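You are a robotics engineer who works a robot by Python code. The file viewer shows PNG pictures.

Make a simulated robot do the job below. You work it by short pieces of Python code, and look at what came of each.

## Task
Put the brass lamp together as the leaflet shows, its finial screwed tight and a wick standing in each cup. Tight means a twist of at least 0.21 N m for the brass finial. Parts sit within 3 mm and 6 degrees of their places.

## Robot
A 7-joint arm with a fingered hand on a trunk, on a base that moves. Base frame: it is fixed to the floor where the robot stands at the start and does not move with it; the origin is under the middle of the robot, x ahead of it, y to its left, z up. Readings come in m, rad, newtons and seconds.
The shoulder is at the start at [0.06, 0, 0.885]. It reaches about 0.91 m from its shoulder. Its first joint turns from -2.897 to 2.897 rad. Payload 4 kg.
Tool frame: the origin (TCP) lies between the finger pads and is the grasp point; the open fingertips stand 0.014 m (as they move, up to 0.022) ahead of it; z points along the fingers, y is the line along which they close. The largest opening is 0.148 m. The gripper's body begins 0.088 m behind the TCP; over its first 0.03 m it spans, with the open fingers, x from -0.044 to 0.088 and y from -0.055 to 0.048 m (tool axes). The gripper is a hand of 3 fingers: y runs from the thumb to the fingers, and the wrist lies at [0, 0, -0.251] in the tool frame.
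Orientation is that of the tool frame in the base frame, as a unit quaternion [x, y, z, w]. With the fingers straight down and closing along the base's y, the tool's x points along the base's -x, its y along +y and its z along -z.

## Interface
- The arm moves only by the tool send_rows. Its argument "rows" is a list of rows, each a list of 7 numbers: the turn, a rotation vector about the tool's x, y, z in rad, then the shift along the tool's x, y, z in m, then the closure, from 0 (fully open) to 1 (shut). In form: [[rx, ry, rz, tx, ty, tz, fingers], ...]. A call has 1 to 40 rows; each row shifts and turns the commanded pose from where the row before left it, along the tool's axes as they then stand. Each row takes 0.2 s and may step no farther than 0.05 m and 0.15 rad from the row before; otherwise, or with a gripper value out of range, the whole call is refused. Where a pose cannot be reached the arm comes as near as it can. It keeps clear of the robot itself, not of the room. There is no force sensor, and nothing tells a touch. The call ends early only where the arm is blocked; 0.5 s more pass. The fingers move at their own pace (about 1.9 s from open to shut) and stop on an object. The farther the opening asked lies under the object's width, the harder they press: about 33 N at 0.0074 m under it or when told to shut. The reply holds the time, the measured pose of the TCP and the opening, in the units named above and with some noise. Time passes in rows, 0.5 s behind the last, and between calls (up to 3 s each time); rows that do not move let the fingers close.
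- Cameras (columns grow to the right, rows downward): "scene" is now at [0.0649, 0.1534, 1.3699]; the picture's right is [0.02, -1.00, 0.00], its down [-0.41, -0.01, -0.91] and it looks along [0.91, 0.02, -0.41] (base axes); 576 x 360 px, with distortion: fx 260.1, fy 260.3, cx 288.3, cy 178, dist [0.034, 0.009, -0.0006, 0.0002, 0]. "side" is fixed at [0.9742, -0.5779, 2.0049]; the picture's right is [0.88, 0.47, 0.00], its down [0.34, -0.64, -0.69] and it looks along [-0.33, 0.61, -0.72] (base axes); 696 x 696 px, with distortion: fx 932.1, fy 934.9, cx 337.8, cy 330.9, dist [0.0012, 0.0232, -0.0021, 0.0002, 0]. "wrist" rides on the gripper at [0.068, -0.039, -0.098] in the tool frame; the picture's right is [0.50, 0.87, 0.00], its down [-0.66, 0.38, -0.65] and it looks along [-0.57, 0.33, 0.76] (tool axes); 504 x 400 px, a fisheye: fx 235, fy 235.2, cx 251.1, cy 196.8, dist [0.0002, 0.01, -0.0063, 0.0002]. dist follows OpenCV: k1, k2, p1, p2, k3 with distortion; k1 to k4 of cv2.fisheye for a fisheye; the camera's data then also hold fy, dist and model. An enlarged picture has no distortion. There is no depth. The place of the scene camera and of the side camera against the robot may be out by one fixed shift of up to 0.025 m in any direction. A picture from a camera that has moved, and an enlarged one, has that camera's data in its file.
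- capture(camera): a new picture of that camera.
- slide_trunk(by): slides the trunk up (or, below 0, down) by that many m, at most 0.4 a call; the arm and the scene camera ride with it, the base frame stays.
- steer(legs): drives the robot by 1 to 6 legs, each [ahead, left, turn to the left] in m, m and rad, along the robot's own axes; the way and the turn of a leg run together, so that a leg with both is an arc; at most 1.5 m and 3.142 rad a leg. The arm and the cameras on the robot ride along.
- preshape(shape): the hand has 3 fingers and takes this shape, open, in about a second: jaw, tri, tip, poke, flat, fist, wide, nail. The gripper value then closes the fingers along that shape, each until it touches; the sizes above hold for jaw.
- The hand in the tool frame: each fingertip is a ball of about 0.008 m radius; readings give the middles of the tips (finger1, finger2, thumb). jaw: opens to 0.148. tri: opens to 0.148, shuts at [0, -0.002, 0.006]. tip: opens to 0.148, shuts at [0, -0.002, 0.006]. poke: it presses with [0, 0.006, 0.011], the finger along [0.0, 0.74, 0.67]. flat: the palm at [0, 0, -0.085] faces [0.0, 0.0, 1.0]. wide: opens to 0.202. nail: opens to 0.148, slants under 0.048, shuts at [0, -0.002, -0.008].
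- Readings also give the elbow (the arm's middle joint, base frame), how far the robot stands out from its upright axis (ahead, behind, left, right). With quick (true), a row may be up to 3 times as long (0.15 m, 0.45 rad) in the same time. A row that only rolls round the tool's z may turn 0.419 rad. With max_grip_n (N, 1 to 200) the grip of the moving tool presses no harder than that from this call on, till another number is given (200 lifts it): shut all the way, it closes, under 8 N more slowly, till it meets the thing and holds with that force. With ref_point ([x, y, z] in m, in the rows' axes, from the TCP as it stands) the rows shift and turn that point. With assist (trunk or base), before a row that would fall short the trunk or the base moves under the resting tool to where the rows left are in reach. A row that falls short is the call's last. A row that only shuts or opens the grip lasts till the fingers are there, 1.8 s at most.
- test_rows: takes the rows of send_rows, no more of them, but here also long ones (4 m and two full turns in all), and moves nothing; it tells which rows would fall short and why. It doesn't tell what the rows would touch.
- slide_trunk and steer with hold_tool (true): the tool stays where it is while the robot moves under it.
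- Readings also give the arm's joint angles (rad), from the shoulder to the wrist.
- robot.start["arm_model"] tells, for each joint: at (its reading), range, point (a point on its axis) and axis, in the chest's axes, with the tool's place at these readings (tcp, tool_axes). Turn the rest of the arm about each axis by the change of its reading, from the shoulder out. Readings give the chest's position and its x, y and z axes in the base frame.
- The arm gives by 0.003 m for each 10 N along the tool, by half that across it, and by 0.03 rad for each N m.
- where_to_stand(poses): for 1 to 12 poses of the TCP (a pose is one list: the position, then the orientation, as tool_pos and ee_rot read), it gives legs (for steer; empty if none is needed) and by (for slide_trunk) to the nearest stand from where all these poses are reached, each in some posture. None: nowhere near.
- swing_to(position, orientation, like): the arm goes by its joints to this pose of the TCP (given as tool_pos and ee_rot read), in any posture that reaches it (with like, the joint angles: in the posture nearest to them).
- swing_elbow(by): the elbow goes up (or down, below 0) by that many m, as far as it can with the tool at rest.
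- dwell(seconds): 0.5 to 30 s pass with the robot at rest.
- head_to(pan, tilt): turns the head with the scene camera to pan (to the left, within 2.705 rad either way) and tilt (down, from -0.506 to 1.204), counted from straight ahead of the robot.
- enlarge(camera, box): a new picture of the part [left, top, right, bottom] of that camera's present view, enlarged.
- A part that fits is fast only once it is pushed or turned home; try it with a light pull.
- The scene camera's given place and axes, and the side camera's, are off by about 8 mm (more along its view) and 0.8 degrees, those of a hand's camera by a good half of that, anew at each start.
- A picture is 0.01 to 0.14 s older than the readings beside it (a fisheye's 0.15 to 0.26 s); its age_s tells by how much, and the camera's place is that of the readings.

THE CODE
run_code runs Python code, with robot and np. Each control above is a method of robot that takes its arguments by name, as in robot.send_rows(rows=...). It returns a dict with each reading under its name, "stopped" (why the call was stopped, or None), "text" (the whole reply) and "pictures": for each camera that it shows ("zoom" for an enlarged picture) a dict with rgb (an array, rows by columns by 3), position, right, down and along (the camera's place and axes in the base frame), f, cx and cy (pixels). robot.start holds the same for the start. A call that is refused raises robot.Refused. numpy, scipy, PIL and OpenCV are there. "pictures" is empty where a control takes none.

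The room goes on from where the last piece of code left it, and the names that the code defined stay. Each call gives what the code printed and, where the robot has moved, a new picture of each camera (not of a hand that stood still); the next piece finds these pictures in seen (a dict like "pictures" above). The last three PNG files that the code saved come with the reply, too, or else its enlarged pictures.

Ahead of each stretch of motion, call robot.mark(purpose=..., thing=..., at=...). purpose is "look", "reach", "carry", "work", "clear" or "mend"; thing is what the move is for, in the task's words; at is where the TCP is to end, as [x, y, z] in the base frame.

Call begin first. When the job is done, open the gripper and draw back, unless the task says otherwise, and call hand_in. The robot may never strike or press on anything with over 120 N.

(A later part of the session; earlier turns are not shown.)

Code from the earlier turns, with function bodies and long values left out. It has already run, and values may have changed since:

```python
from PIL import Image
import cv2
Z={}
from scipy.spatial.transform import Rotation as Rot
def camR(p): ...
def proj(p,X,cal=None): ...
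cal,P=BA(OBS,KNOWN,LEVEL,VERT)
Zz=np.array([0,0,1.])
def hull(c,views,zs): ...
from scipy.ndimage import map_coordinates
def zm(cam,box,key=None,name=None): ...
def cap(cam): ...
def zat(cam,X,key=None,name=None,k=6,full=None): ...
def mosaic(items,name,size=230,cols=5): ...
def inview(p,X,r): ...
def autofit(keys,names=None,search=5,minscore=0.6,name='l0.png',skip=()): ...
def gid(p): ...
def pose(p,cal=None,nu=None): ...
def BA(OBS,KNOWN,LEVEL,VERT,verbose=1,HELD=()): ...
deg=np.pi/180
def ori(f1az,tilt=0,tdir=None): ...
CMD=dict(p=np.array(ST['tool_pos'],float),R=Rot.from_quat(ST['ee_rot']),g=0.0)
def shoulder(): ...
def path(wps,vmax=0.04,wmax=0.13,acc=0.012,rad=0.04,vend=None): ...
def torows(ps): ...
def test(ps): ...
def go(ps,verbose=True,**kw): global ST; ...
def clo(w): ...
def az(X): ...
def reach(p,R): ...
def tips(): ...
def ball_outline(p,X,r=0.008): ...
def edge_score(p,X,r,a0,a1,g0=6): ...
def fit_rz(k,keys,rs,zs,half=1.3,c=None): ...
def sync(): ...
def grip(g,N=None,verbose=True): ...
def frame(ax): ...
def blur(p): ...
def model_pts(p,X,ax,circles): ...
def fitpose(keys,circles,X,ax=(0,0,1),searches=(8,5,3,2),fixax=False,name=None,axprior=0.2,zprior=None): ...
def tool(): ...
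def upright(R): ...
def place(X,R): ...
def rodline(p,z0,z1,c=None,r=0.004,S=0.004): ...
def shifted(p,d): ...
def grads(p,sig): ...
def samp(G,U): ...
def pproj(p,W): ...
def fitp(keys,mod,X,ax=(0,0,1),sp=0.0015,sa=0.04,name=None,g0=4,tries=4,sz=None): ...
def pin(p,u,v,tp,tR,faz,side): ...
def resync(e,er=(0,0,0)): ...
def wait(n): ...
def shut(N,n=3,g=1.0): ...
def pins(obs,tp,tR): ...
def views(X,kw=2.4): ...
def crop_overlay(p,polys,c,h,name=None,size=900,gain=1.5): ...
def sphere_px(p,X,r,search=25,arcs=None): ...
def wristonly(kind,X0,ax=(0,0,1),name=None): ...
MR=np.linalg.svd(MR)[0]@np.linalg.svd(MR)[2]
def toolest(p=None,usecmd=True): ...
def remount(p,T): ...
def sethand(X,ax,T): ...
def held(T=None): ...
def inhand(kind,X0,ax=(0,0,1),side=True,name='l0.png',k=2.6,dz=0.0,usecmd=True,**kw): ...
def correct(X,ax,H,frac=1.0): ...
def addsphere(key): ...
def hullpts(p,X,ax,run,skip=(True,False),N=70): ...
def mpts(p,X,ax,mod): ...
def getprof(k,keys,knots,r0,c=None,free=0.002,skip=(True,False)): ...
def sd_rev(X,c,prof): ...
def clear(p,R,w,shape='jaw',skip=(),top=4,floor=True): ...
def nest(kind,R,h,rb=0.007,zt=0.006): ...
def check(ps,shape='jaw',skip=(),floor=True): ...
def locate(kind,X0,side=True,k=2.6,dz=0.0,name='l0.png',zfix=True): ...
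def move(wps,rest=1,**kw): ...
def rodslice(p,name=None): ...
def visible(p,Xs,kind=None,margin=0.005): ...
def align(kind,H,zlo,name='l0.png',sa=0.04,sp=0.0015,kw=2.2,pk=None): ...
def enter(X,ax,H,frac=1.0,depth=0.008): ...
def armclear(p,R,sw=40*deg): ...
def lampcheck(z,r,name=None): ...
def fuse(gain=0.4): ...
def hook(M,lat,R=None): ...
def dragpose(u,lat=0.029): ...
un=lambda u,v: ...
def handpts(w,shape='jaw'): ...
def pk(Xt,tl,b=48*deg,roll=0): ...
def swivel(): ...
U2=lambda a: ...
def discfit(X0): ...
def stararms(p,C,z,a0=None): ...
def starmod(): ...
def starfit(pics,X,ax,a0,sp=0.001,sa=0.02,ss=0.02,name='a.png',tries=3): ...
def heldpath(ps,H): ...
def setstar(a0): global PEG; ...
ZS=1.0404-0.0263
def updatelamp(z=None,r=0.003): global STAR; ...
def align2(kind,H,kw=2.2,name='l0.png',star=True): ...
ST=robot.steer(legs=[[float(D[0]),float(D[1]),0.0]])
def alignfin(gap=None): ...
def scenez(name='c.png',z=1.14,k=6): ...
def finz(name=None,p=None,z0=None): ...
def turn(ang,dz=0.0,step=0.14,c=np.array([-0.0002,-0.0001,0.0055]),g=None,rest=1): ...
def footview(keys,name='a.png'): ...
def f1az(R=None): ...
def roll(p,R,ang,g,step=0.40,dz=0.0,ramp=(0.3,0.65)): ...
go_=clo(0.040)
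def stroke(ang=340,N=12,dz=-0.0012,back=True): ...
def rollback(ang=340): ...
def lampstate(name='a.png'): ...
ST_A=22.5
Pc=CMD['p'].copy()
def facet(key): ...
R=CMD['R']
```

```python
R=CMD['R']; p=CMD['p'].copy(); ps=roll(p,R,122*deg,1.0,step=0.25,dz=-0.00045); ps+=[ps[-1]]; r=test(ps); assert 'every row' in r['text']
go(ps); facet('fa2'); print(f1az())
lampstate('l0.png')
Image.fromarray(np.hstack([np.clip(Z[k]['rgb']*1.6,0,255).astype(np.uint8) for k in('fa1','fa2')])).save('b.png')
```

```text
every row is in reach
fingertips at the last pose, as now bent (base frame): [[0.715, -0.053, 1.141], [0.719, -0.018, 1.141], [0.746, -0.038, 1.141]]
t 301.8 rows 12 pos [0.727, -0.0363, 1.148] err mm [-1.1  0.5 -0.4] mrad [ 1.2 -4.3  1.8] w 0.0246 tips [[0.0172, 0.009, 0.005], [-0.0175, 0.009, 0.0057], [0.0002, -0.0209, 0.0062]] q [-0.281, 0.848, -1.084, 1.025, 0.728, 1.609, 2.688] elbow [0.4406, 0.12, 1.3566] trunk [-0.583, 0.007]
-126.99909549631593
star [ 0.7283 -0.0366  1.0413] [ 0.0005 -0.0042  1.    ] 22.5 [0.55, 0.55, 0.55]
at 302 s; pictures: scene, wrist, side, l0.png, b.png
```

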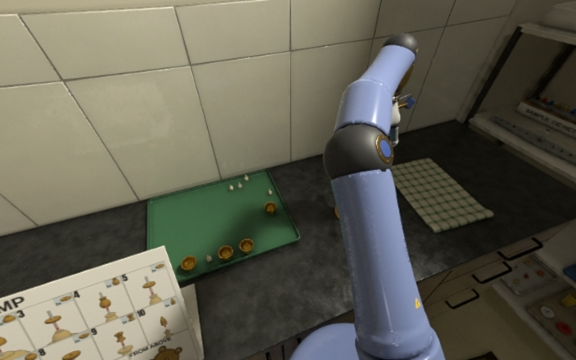

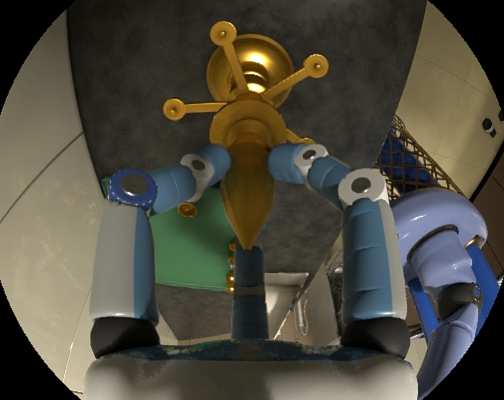

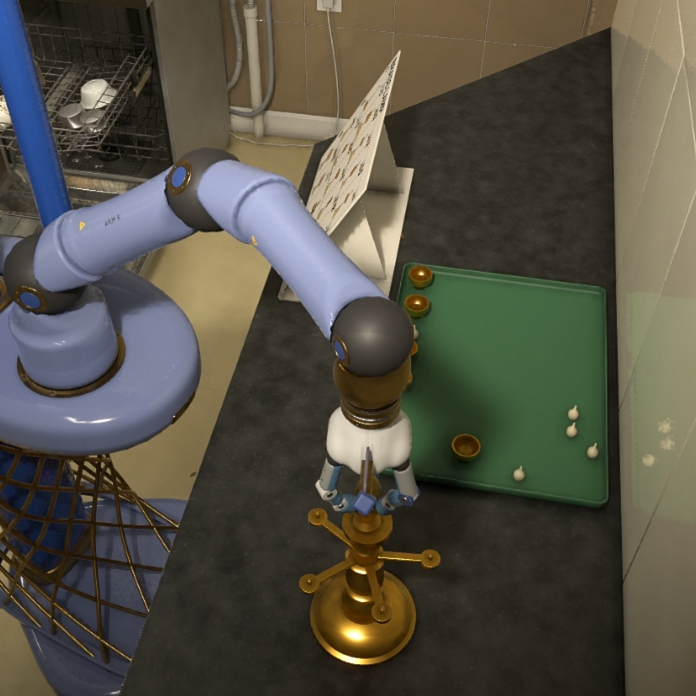

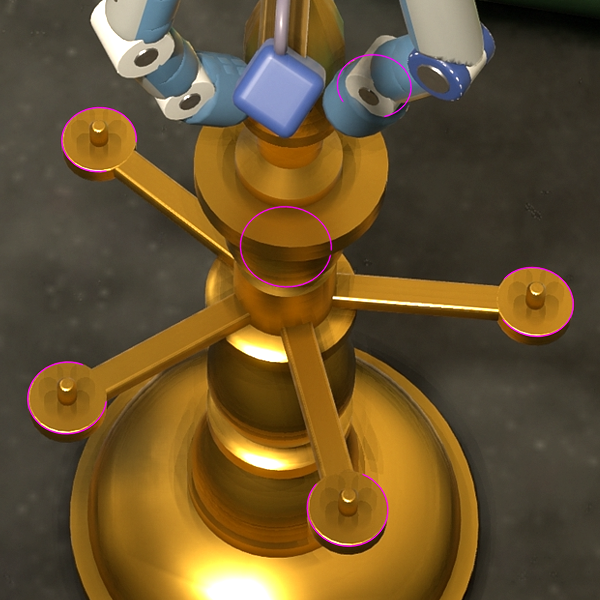

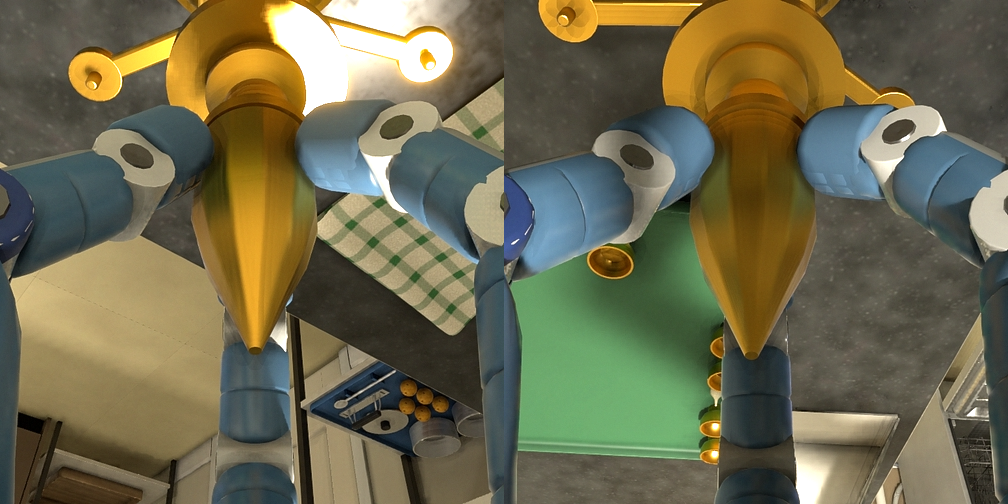

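```python
rollback(252); Pc=CMD['p'].copy(); print(f1az())
finz(None,z0=1.189); Z['sc6']=Z['sc']
zat('side',np.r_[P['rodtop'][:2],1.155],'s_th6',k=6); footview(['s_th5','s_th6'])
Image.fromarray(np.hstack([crop_overlay(Z[k],[],proj(Z[k],np.r_[P['rodtop'][:2],1.128]),50,size=500) for k in('sc4','sc6')])).save('b.png')
```

```text
t 306.1 rows 16 pos [0.7268, -0.0361, 1.1481] err mm [-1.3  0.7 -0.3] mrad [-4.3 -1.1  5.1] w 0.0405 tips [[0.0242, 0.0137, 0.0064], [-0.0238, 0.0142, 0.0058], [0.0, -0.0278, 0.0059]] q [0.073, 0.658, -0.246, 1.021, 0.147, 1.473, -1.421] elbow [0.4123, 0.0489, 1.3899] trunk [-0.583, 0.007]
125.00090450368405
finial tip z 1.1883 dy 0.5 gap mm -0.2 score 0.56 off px [ 1.7 -1.7]
s_th5 [(np.float64(-7.1), np.float64(-0.84)), (np.float64(-2.1), np.float64(0.51)), (np.float64(-1.25), np.float64(-0.16)), (np.float64(-0.15), np.float64(-0.27)), (np.float64(0.6), np.float64(-0.24)), (np.float64(1.35), np.float64(0.49)), (np.float64(2.1), np.float64(-0.11)), (np.float64(2.65), np.float64(-0.1)), (np.float64(3.8), np.float64(0.21)), (np.float64(6.1), np.float64(0.1))]
s_th6 [(np.float64(-7.1), np.float64(-0.8)), (np.float64(-2.1), np.float64(0.54)), (np.float64(-0.45), np.float64(-0.26)), (np.float64(0.9), np.float64(0.47)), (np.float64(1.65), np.float64(-0.13)), (np.float64(2.4), np.float64(-0.15)), (np.float64(3.35), np.float64(0.27)), (np.float64(4.75), np.float64(-0.1)), (np.float64(5.65), np.float64(0.16)), (np.float64(7.25), np.float64(-0.09))]
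at 306 s; pictures: scene, wrist, side, a.png, b.png
```

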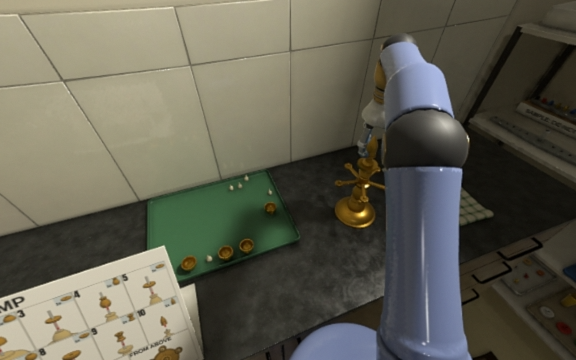

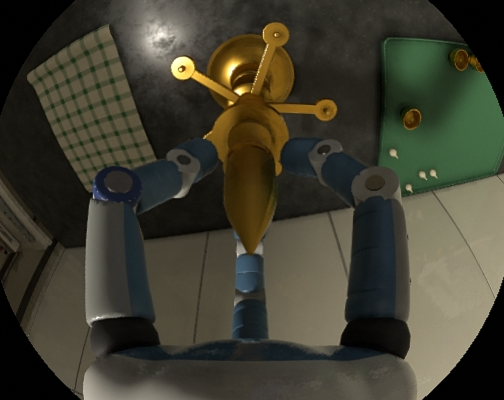

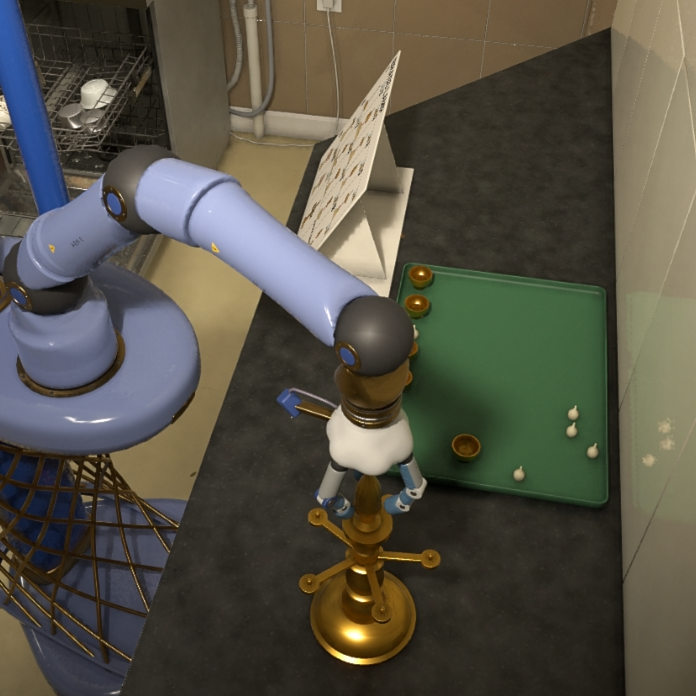

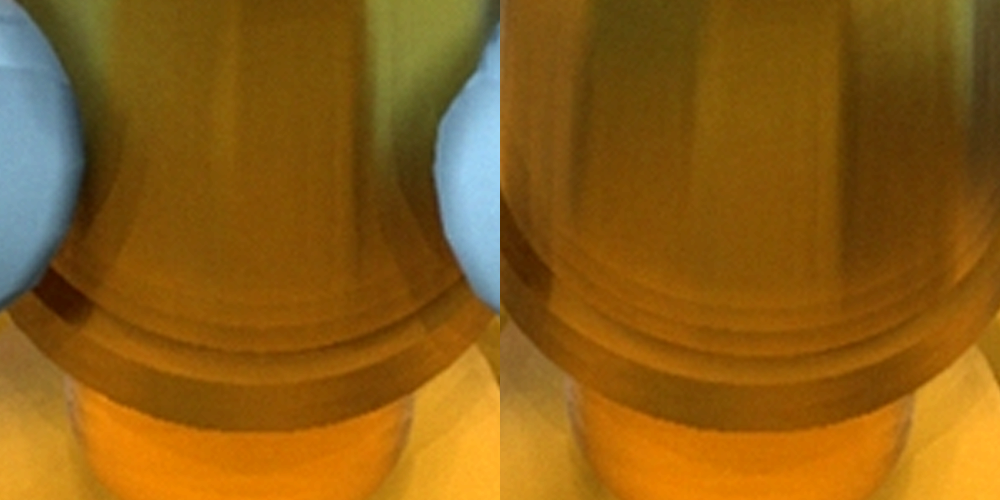

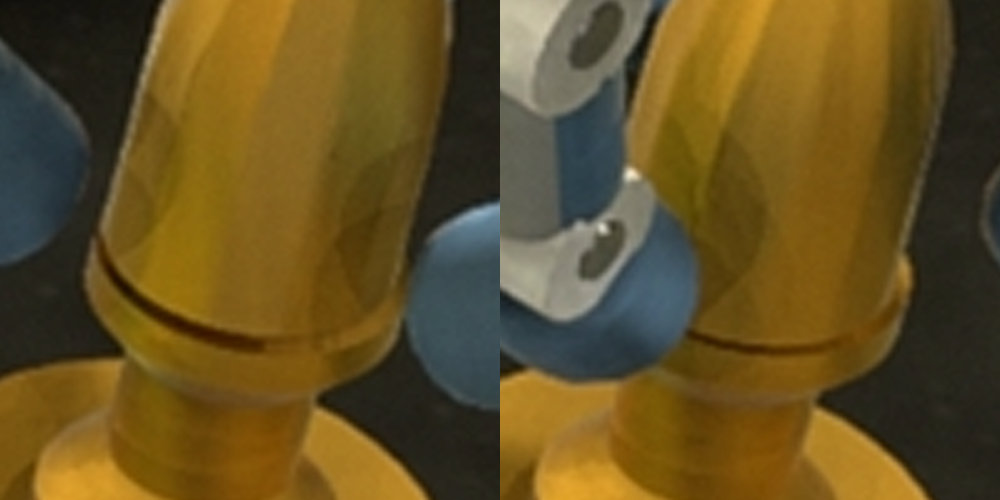

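```python
STRIPS=[]; LOG=[]
def probe(lab):
    w=zat('wrist',CMD['p']+[0,0,0.012],'fa',k=2.6); w=remount(w,(np.zeros(3),Rot.identity()))
    an=np.linspace(-30-60,-30+60,480)*deg; zs=np.linspace(0.004,-0.016,40)
    W=np.stack([0.0139*np.cos(an)[None]+0*zs[:,None],0.0139*np.sin(an)[None]+0*zs[:,None],zs[:,None]+0*an[None]],-1); U=pproj(w,W)
    im=np.stack([map_coordinates(w['rgb'][...,c].astype(float),[U[...,1],U[...,0]],order=1) for c in range(3)],-1)
    im=np.clip(im*150/im[...,0].mean(),0,255).astype(np.uint8); im=cv2.resize(im,(960,60)); cv2.putText(im,lab,(2,14),0,0.5,(255,255,255)); STRIPS.append(im); Image.fromarray(np.vstack(STRIPS[-14:])).save('b.png')
    X_,a_,a0=lampstate('l0.png')
    S_=np.r_[X_[:2],1.0404]; w2=remount(zat('wrist',S_,'w60',k=1.7),(CMD['p']+[0,0,-0.0005],CMD['R'])); _,_,aw=starfit([w2],S_,Zz,a0,sp=0.0015,sa=0.004,ss=0.01,tries=2,name='l1.png')
    er=(Rot.from_quat(ST['ee_rot'])*CMD['R'].inv()).as_rotvec()[2]; f=cap('wrist'); ec=(Rot.from_matrix(camR(f)@MR.T)*CMD['R'].inv()).as_rotvec()[2]
    LOG.append((lab,round(f1az(),1),round(a0,2),round((a0-aw)*deg*1e3,1),round(er*1e3,1),round(ec*1e3,1),ST['width'])); print('f1az, star az, lag by star / reading / camera pose (mrad)'); [print(l) for l in LOG]
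    global ST_A; ST_A=a0
def step(a,dz=None):
    R=CMD['R']; p=CMD['p'].copy(); ps=roll(p,R,a*deg,CMD['g'],step=0.2,dz=-0.00127*a/360 if dz is None else dz,ramp=(0.5,)); go(ps+[ps[-1]])
go([(Pc,CMD['R'],1.0)]*3,max_grip_n=20); probe('grip')
step(40); probe('+40')
```

```text
t 307.6 rows 3 pos [0.7262, -0.0357, 1.1456] err mm [-1.9  1.1 -2.8] mrad [-4.3 -1.1  0.7] w 0.0253 tips [[0.0173, 0.0105, 0.0044], [-0.0176, 0.01, 0.0064], [-0.0006, -0.0195, 0.0046]] q [0.073, 0.658, -0.248, 1.023, 0.147, 1.473, -1.415] elbow [0.4123, 0.0489, 1.3899] trunk [-0.583, 0.007]
star [ 0.7282 -0.0364  1.0409] [ 0.0025 -0.0067  1.    ] 22.6 [0.555, 0.555, 0.555]
star [ 0.7294 -0.0371  1.0403] [ 0.0197 -0.0185  0.9996] 22.6 [0.552, 0.55]
f1az, star az, lag by star / reading / camera pose (mrad)
('grip', np.float64(125.0), np.float64(22.59), np.float64(-0.2), np.float64(0.7), np.float64(-1.6), 0.0253)
t 308.9 rows 6 pos [0.7264, -0.0356, 1.1456] err mm [-1.7  1.2 -2.7] mrad [-2.1 -3.4  3.9] w 0.0254 tips [[0.0173, 0.0105, 0.0044], [-0.0167, 0.0115, 0.0057], [-0.0006, -0.0195, 0.0046]] q [-0.01, 0.677, -0.414, 1.023, 0.258, 1.484, -0.782] elbow [0.4175, 0.0631, 1.3906] trunk [-0.583, 0.007]
star [ 0.7285 -0.0369  1.0419] [-0.0024 -0.0025  1.    ] 22.4 [0.548, 0.548, 0.548]
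star [ 0.728  -0.0358  1.0424] [-0.0239  0.0227  0.9995] 19.2 [0.561, 0.554]
f1az, star az, lag by star / reading / camera pose (mrad)
('grip', np.float64(125.0), np.float64(22.59), np.float64(-0.2), np.float64(0.7), np.float64(-1.6), 0.0253)
('+40', np.float64(85.0), np.float64(22.44), np.float64(57.0), np.float64(3.9), np.float64(4.9), 0.0254)
at 309 s; pictures: scene, wrist, side, b.png, l0.png, l1.png
```

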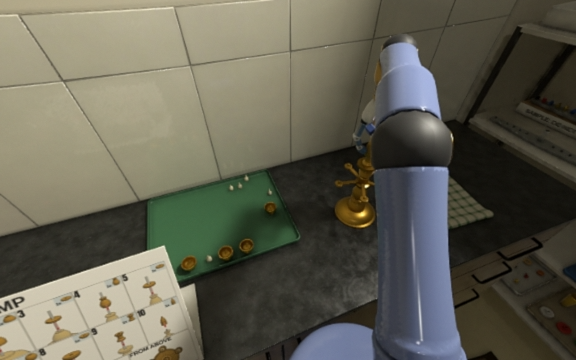

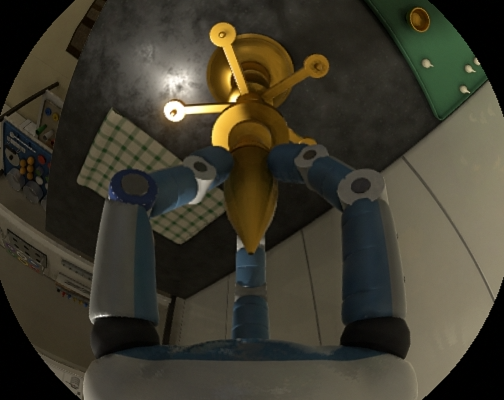

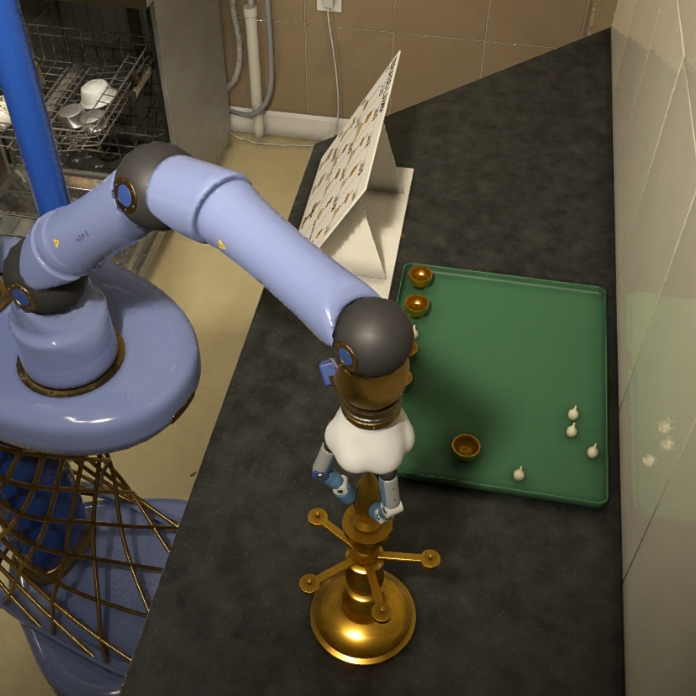

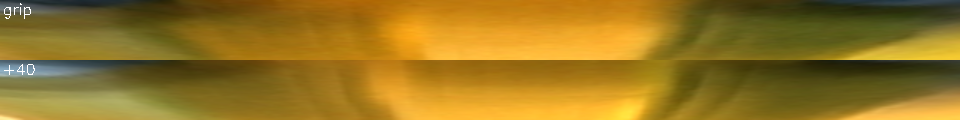

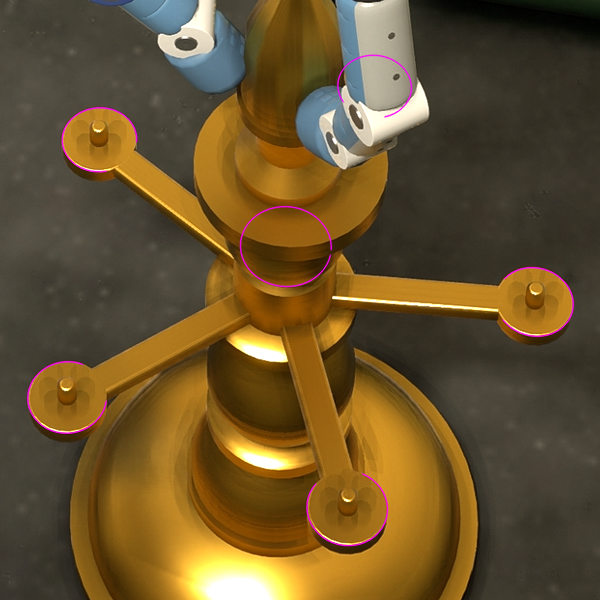

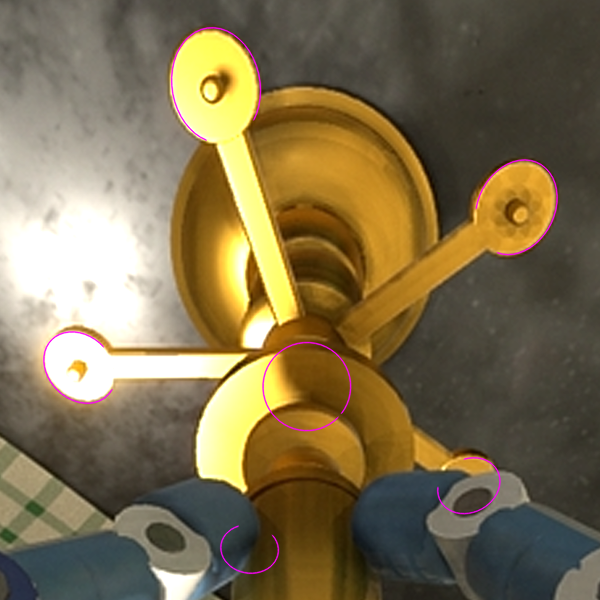

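```python
def step(a,dz=None,rest=2):
    R=CMD['R']; p=CMD['p'].copy(); ps=roll(p,R,a*deg,CMD['g'],step=0.2,dz=-0.00127*a/360 if dz is None else dz,ramp=(0.5,)); go(ps+[ps[-1]]*rest)
step(45); probe('+85')
```

```text
t 310.4 rows 7 pos [0.7272, -0.0348, 1.1459] err mm [-0.9  2.  -2.2] mrad [-3.8 -5.1  6.4] w 0.026 tips [[0.0173, 0.0105, 0.0044], [-0.0175, 0.01, 0.0044], [-0.0006, -0.0195, 0.0046]] q [-0.073, 0.7, -0.545, 1.021, 0.34, 1.497, -0.04] elbow [0.4212, 0.0755, 1.3834] trunk [-0.583, 0.007]
star [ 0.7283 -0.0366  1.0414] [-0.0003 -0.0028  1.    ] 22.5 [0.574, 0.574, 0.574]
star [ 0.728  -0.0384  1.0392] [ 0.0058 -0.059   0.9982] 22.1 [0.574, 0.571]
f1az, star az, lag by star / reading / camera pose (mrad)
('grip', np.float64(125.0), np.float64(22.59), np.float64(-0.2), np.float64(0.7), np.float64(-1.6), 0.0253)
('+40', np.float64(85.0), np.float64(22.44), np.float64(57.0), np.float64(3.9), np.float64(4.9), 0.0254)
('+85', np.float64(40.0), np.float64(22.51), np.float64(7.9), np.float64(6.4), np.float64(4.8), 0.026)
at 310 s; pictures: scene, wrist, side, b.png, l0.png, l1.png
```

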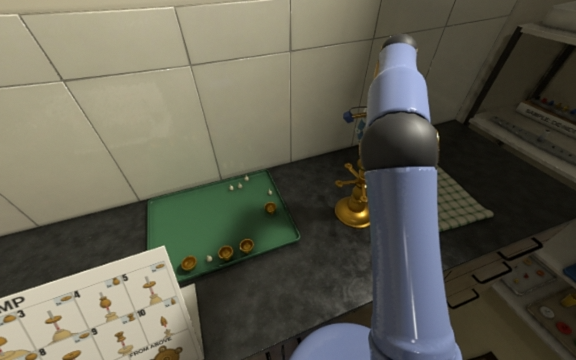

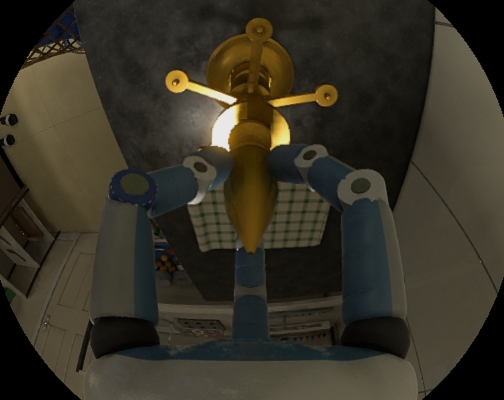

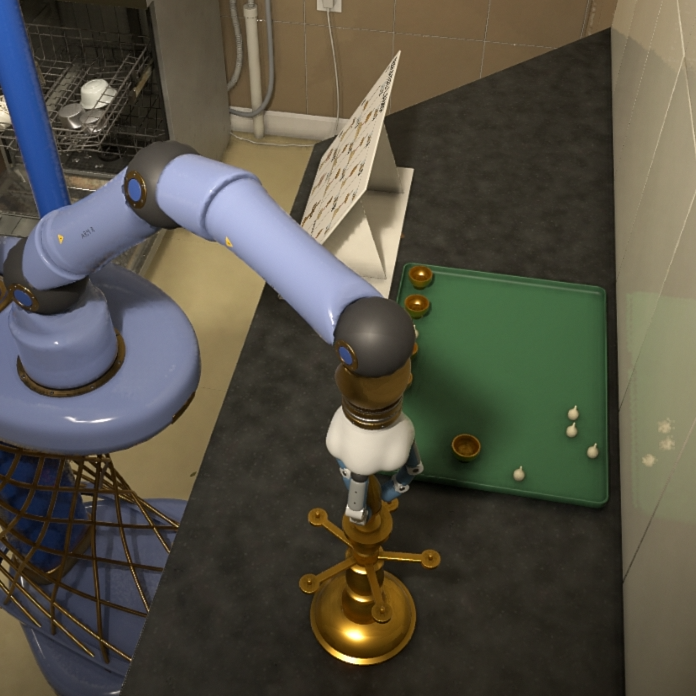

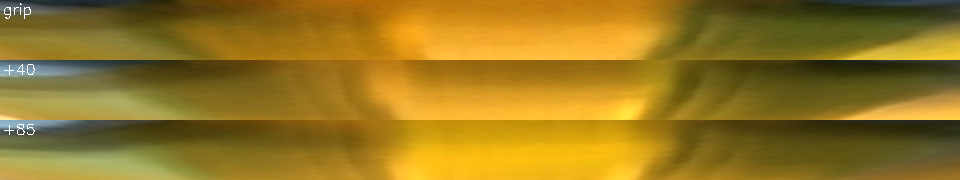

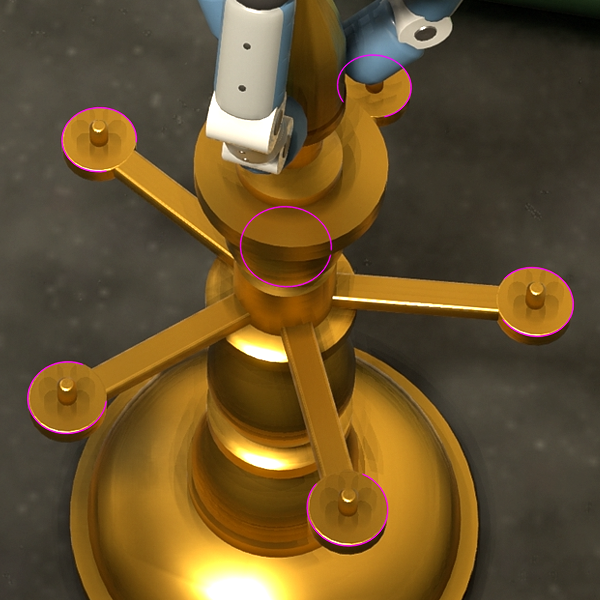

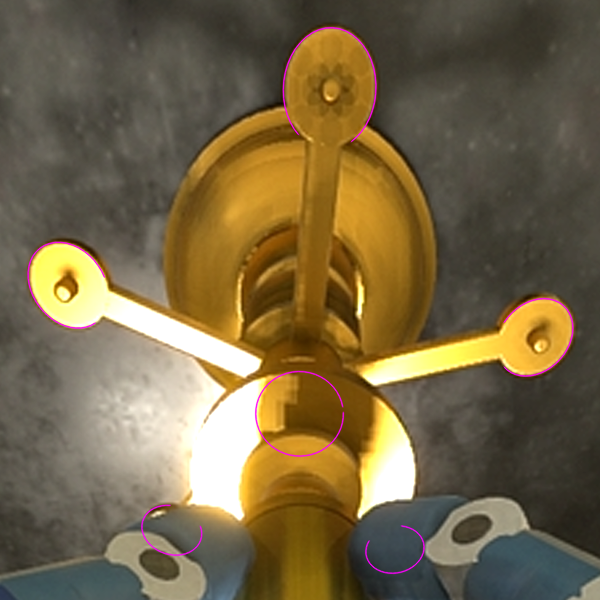

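```python
step(45); probe('+130')
zat('side',np.r_[P['rodtop'][:2],1.155],'s_th7',k=6); footview(['s_th6','s_th7'],'l1.png')
```

```text
t 311.9 rows 7 pos [0.7277, -0.035, 1.1458] err mm [-0.4  1.8 -2.1] mrad [-2.  -0.4  1.2] w 0.026 tips [[0.0173, 0.0105, 0.0044], [-0.0175, 0.01, 0.0044], [-0.0006, -0.0195, 0.0046]] q [-0.147, 0.738, -0.714, 1.016, 0.456, 1.527, 0.691] elbow [0.4292, 0.0905, 1.3755] trunk [-0.583, 0.007]
star [ 0.7283 -0.0366  1.0412] [ 0.0006 -0.004   1.    ] 22.5 [0.563, 0.563, 0.563]
star [ 0.7275 -0.0373  1.0398] [-0.0044 -0.0066  1.    ] 21.9 [0.62, 0.62]
f1az, star az, lag by star / reading / camera pose (mrad)
('grip', np.float64(125.0), np.float64(22.59), np.float64(-0.2), np.float64(0.7), np.float64(-1.6), 0.0253)
('+40', np.float64(85.0), np.float64(22.44), np.float64(57.0), np.float64(3.9), np.float64(4.9), 0.0254)
('+85', np.float64(40.0), np.float64(22.51), np.float64(7.9), np.float64(6.4), np.float64(4.8), 0.026)
('+130', np.float64(-5.0), np.float64(22.54), np.float64(10.4), np.float64(1.2), np.float64(1.7), 0.026)
s_th6 [(np.float64(-7.1), np.float64(-0.8)), (np.float64(-2.1), np.float64(0.54)), (np.float64(-0.45), np.float64(-0.26)), (np.float64(0.9), np.float64(0.47)), (np.float64(1.65), np.float64(-0.13)), (np.float64(2.4), np.float64(-0.15)), (np.float64(3.35), np.float64(0.27)), (np.float64(4.75), np.float64(-0.1)), (np.float64(5.65), np.float64(0.16)), (np.float64(7.25), np.float64(-0.09))]
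s_th7 [(np.float64(-7.15), np.float64(-0.86)), (np.float64(-2.15), np.float64(0.59)), (np.float64(-0.65), np.float64(-0.21)), (np.float64(0.4), np.float64(0.34)), (np.float64(1.25), np.float64(-0.15)), (np.float64(2.05), np.float64(-0.18)), (np.float64(2.85), np.float64(0.28)), (np.float64(3.65), np.float64(-0.12)), (np.float64(4.45), np.float64(-0.09)), (np.float64(5.2), np.float64(0.17)), (np.float64(6.05), np.float64(-0.09)), (np.float64(6.85), np.float64(-0.1))]
at 312 s; pictures: scene, wrist, side, b.png, l0.png, l1.png
```

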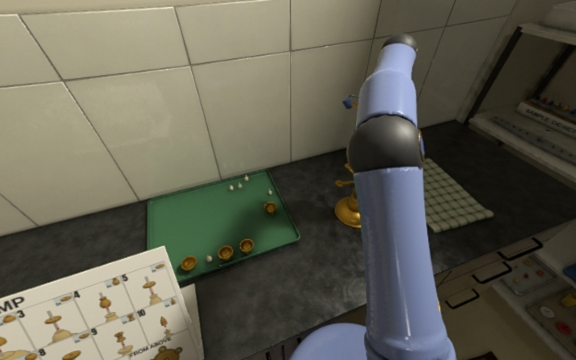

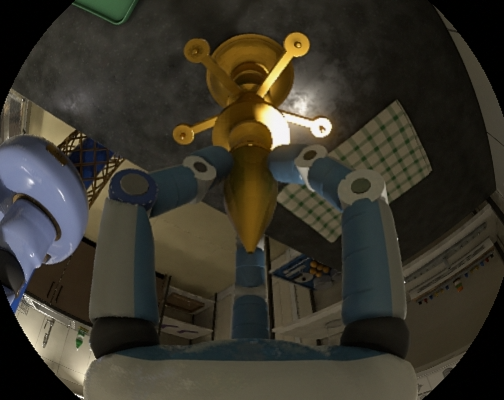

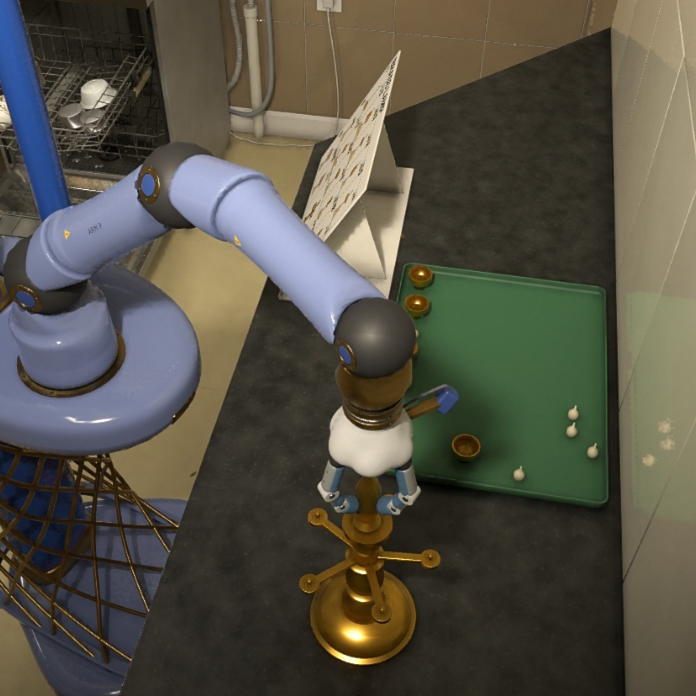

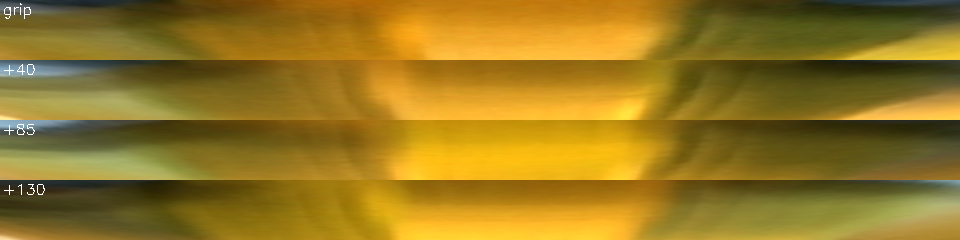

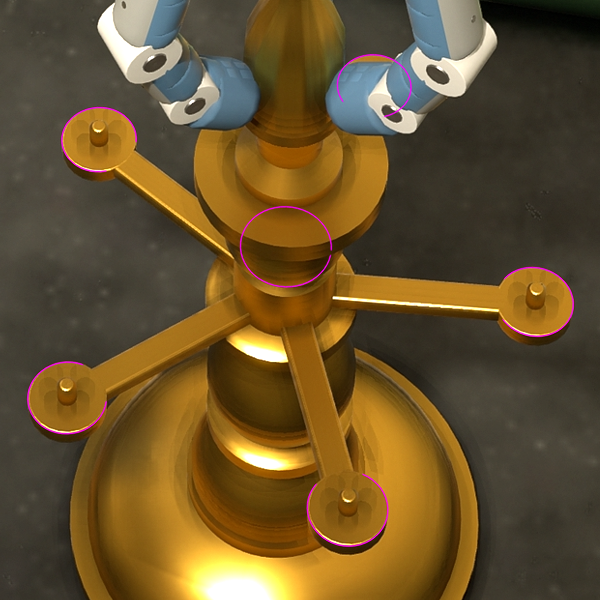

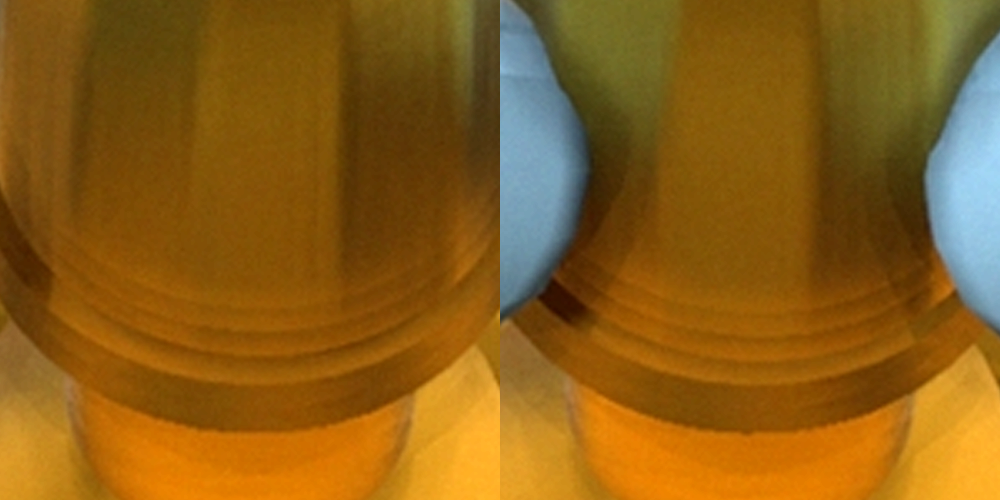

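```python
step(50); probe('+180')
```

```text
t 313.6 rows 8 pos [0.7285, -0.0362, 1.1463] err mm [ 0.4  0.6 -1.5] mrad [2.8 3.5 0.7] w 0.0258 tips [[0.016, 0.0103, 0.0043], [-0.0179, 0.0096, 0.0044], [-0.0006, -0.0195, 0.0046]] q [-0.194, 0.78, -0.85, 1.007, 0.559, 1.56, 1.515] elbow [0.4332, 0.0964, 1.3678] trunk [-0.583, 0.007]
star [ 0.7283 -0.0367  1.0414] [-0.0003 -0.0027  1.    ] 22.5 [0.587, 0.587, 0.587]
star [ 0.7289 -0.0369  1.0413] [0.0385 0.0135 0.9992] 22.5 [0.527, 0.526]
f1az, star az, lag by star / reading / camera pose (mrad)
('grip', np.float64(125.0), np.float64(22.59), np.float64(-0.2), np.float64(0.7), np.float64(-1.6), 0.0253)
('+40', np.float64(85.0), np.float64(22.44), np.float64(57.0), np.float64(3.9), np.float64(4.9), 0.0254)
('+85', np.float64(40.0), np.float64(22.51), np.float64(7.9), np.float64(6.4), np.float64(4.8), 0.026)
('+130', np.float64(-5.0), np.float64(22.54), np.float64(10.4), np.float64(1.2), np.float64(1.7), 0.026)
('+180', np.float64(-55.0), np.float64(22.5), np.float64(0.0), np.float64(0.7), np.float64(0.2), 0.0258)
at 314 s; pictures: scene, wrist, side, b.png, l0.png, l1.png
```

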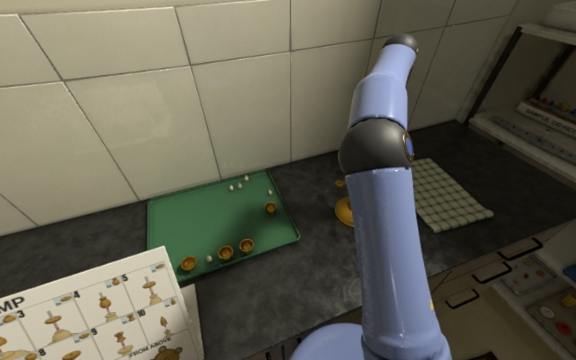

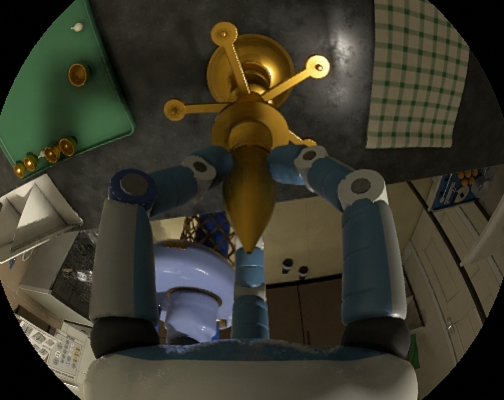

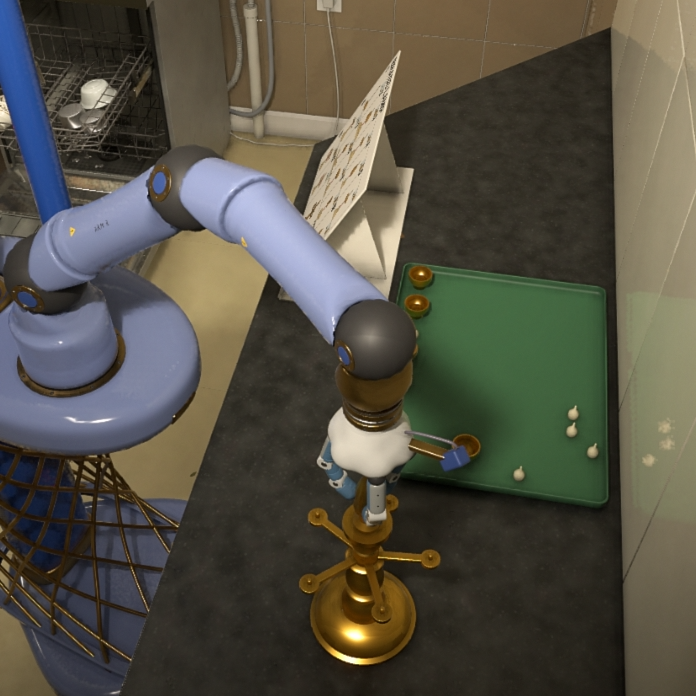

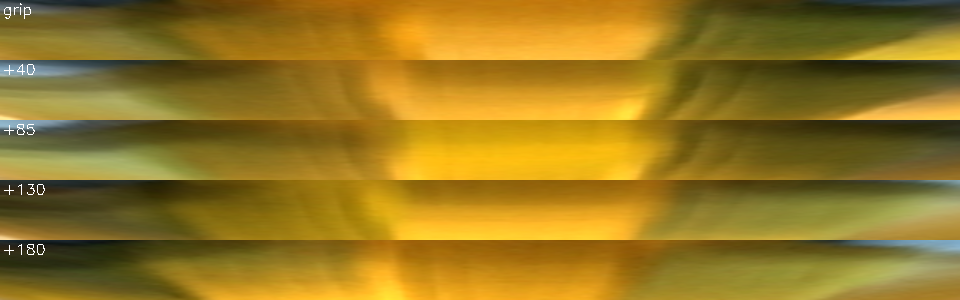

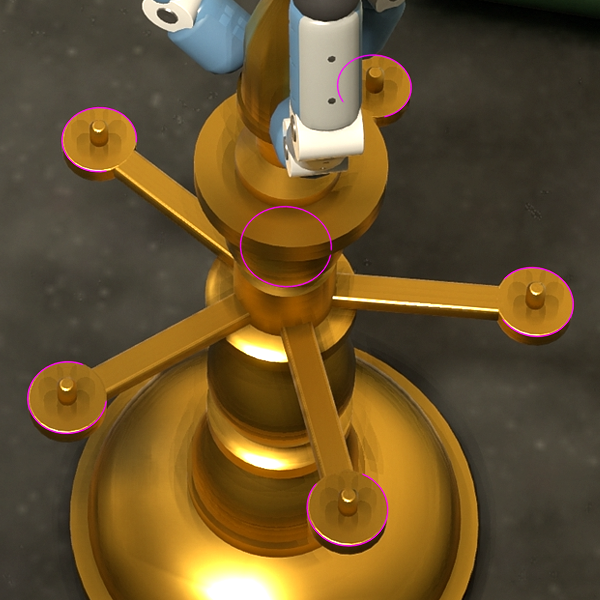

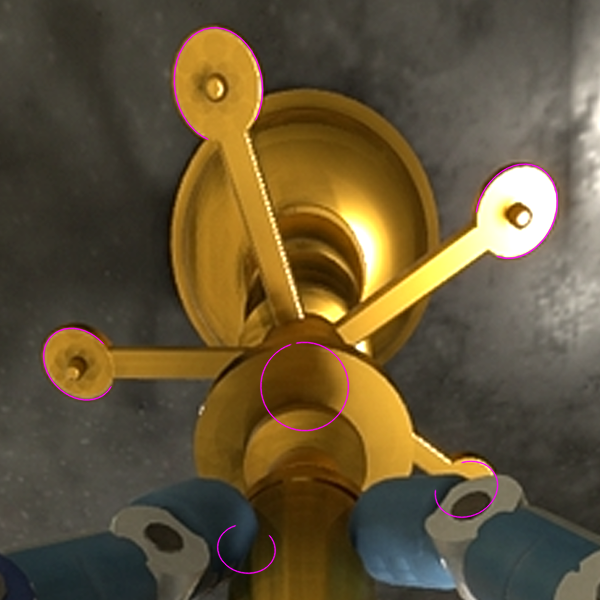

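```python
step(40); probe('+220')
```

```text
t 315.1 rows 7 pos [0.7274, -0.0362, 1.1455] err mm [-0.7  0.6 -2.1] mrad [ 2.3 -3.8  2.8] w 0.0259 tips [[0.0168, 0.0092, 0.0054], [-0.017, 0.0083, 0.005], [-0.0006, -0.0195, 0.0046]] q [-0.255, 0.822, -1.004, 1.025, 0.67, 1.585, 2.152] elbow [0.4404, 0.1132, 1.3625] trunk [-0.583, 0.007]
star [ 0.7284 -0.0368  1.0417] [-0.0003 -0.0034  1.    ] 22.5 [0.574, 0.574, 0.574]
star [ 0.7283 -0.0372  1.0407] [ 0.0192 -0.0129  0.9997] 22.3 [0.528, 0.528]
f1az, star az, lag by star / reading / camera pose (mrad)
('grip', np.float64(125.0), np.float64(22.59), np.float64(-0.2), np.float64(0.7), np.float64(-1.6), 0.0253)
('+40', np.float64(85.0), np.float64(22.44), np.float64(57.0), np.float64(3.9), np.float64(4.9), 0.0254)
('+85', np.float64(40.0), np.float64(22.51), np.float64(7.9), np.float64(6.4), np.float64(4.8), 0.026)
('+130', np.float64(-5.0), np.float64(22.54), np.float64(10.4), np.float64(1.2), np.float64(1.7), 0.026)
('+180', np.float64(-55.0), np.float64(22.5), np.float64(0.0), np.float64(0.7), np.float64(0.2), 0.0258)
('+220', np.float64(-95.0), np.float64(22.46), np.float64(3.7), np.float64(2.8), np.float64(4.5), 0.0259)
at 315 s; pictures: scene, wrist, side, b.png, l0.png, l1.png
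```

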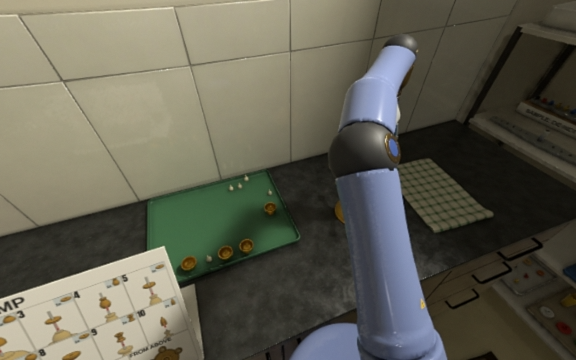

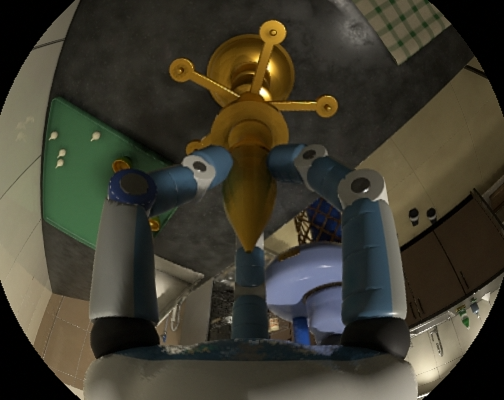

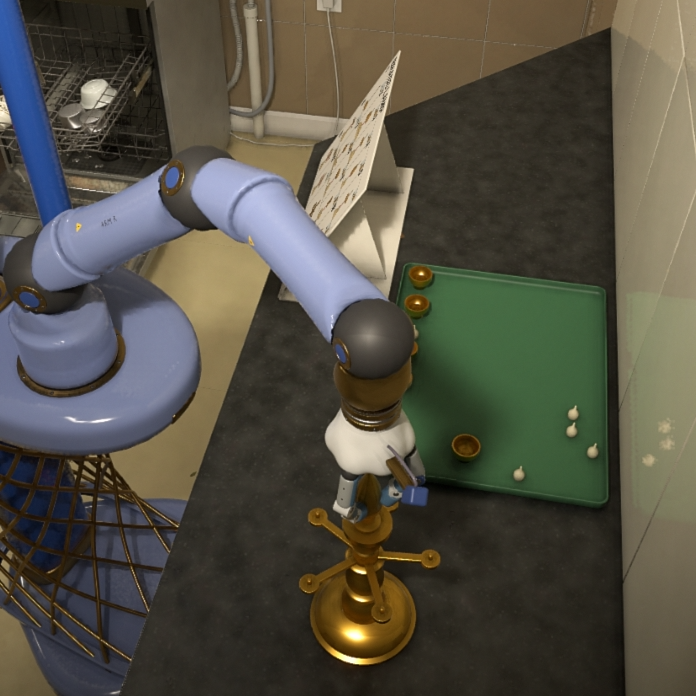

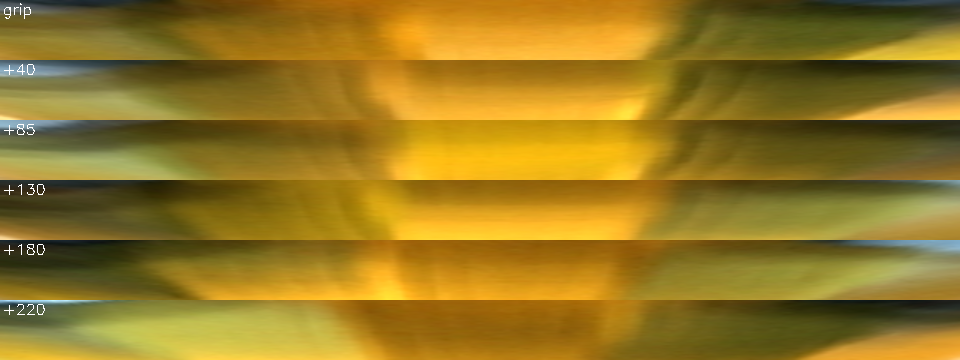

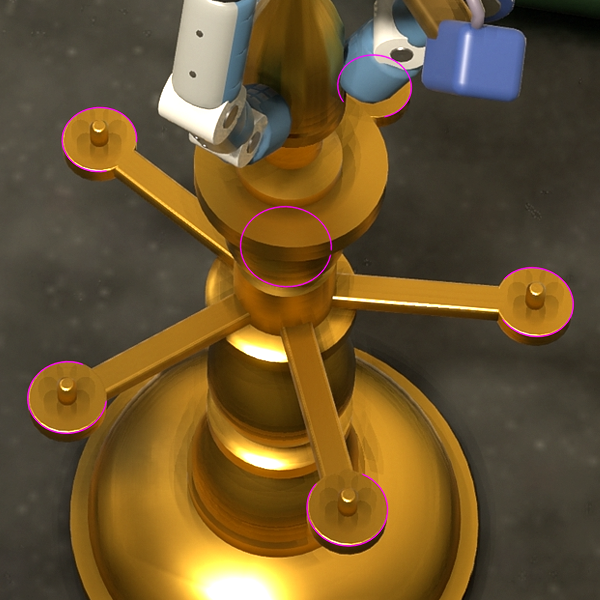

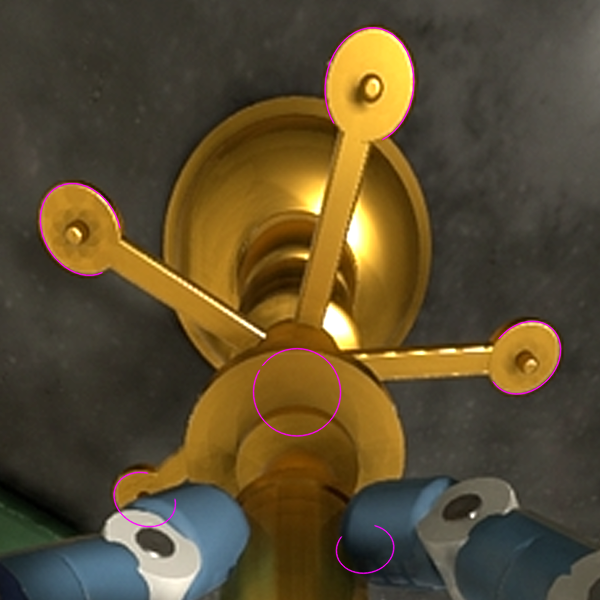

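```python
step(20); probe('+240')
Image.fromarray(np.clip(Z['fa']['rgb']*1.5,0,255).astype(np.uint8)).resize((800,800),Image.BICUBIC).save('l1.png')
```

```text
t 316.2 rows 5 pos [0.7272, -0.0359, 1.1455] err mm [-0.9  0.9 -2.1] mrad [ 1.7 -7.   4.7] w 0.0263 tips [[0.0171, 0.008, 0.0045], [-0.0164, 0.0098, 0.0042], [-0.0001, -0.0209, 0.0056]] q [-0.272, 0.84, -1.054, 1.028, 0.709, 1.597, 2.484] elbow [0.4419, 0.1171, 1.3579] trunk [-0.583, 0.007]
star [ 0.7283 -0.0365  1.0411] [ 0.0021 -0.0014  1.    ] 22.5 [0.573, 0.573, 0.573]
star [ 0.7283 -0.0381  1.0415] [ 0.0204 -0.0226  0.9995] 22.2 [0.486, 0.486]
f1az, star az, lag by star / reading / camera pose (mrad)
('grip', np.float64(125.0), np.float64(22.59), np.float64(-0.2), np.float64(0.7), np.float64(-1.6), 0.0253)
('+40', np.float64(85.0), np.float64(22.44), np.float64(57.0), np.float64(3.9), np.float64(4.9), 0.0254)
('+85', np.float64(40.0), np.float64(22.51), np.float64(7.9), np.float64(6.4), np.float64(4.8), 0.026)
('+130', np.float64(-5.0), np.float64(22.54), np.float64(10.4), np.float64(1.2), np.float64(1.7), 0.026)
('+180', np.float64(-55.0), np.float64(22.5), np.float64(0.0), np.float64(0.7), np.float64(0.2), 0.0258)
('+220', np.float64(-95.0), np.float64(22.46), np.float64(3.7), np.float64(2.8), np.float64(4.5), 0.0259)
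('+240', np.float64(-115.0), np.float64(22.49), np.float64(4.9), np.float64(4.7), np.float64(5.4), 0.0263)
at 316 s; pictures: scene, wrist, side, b.png, l0.png, l1.png
```

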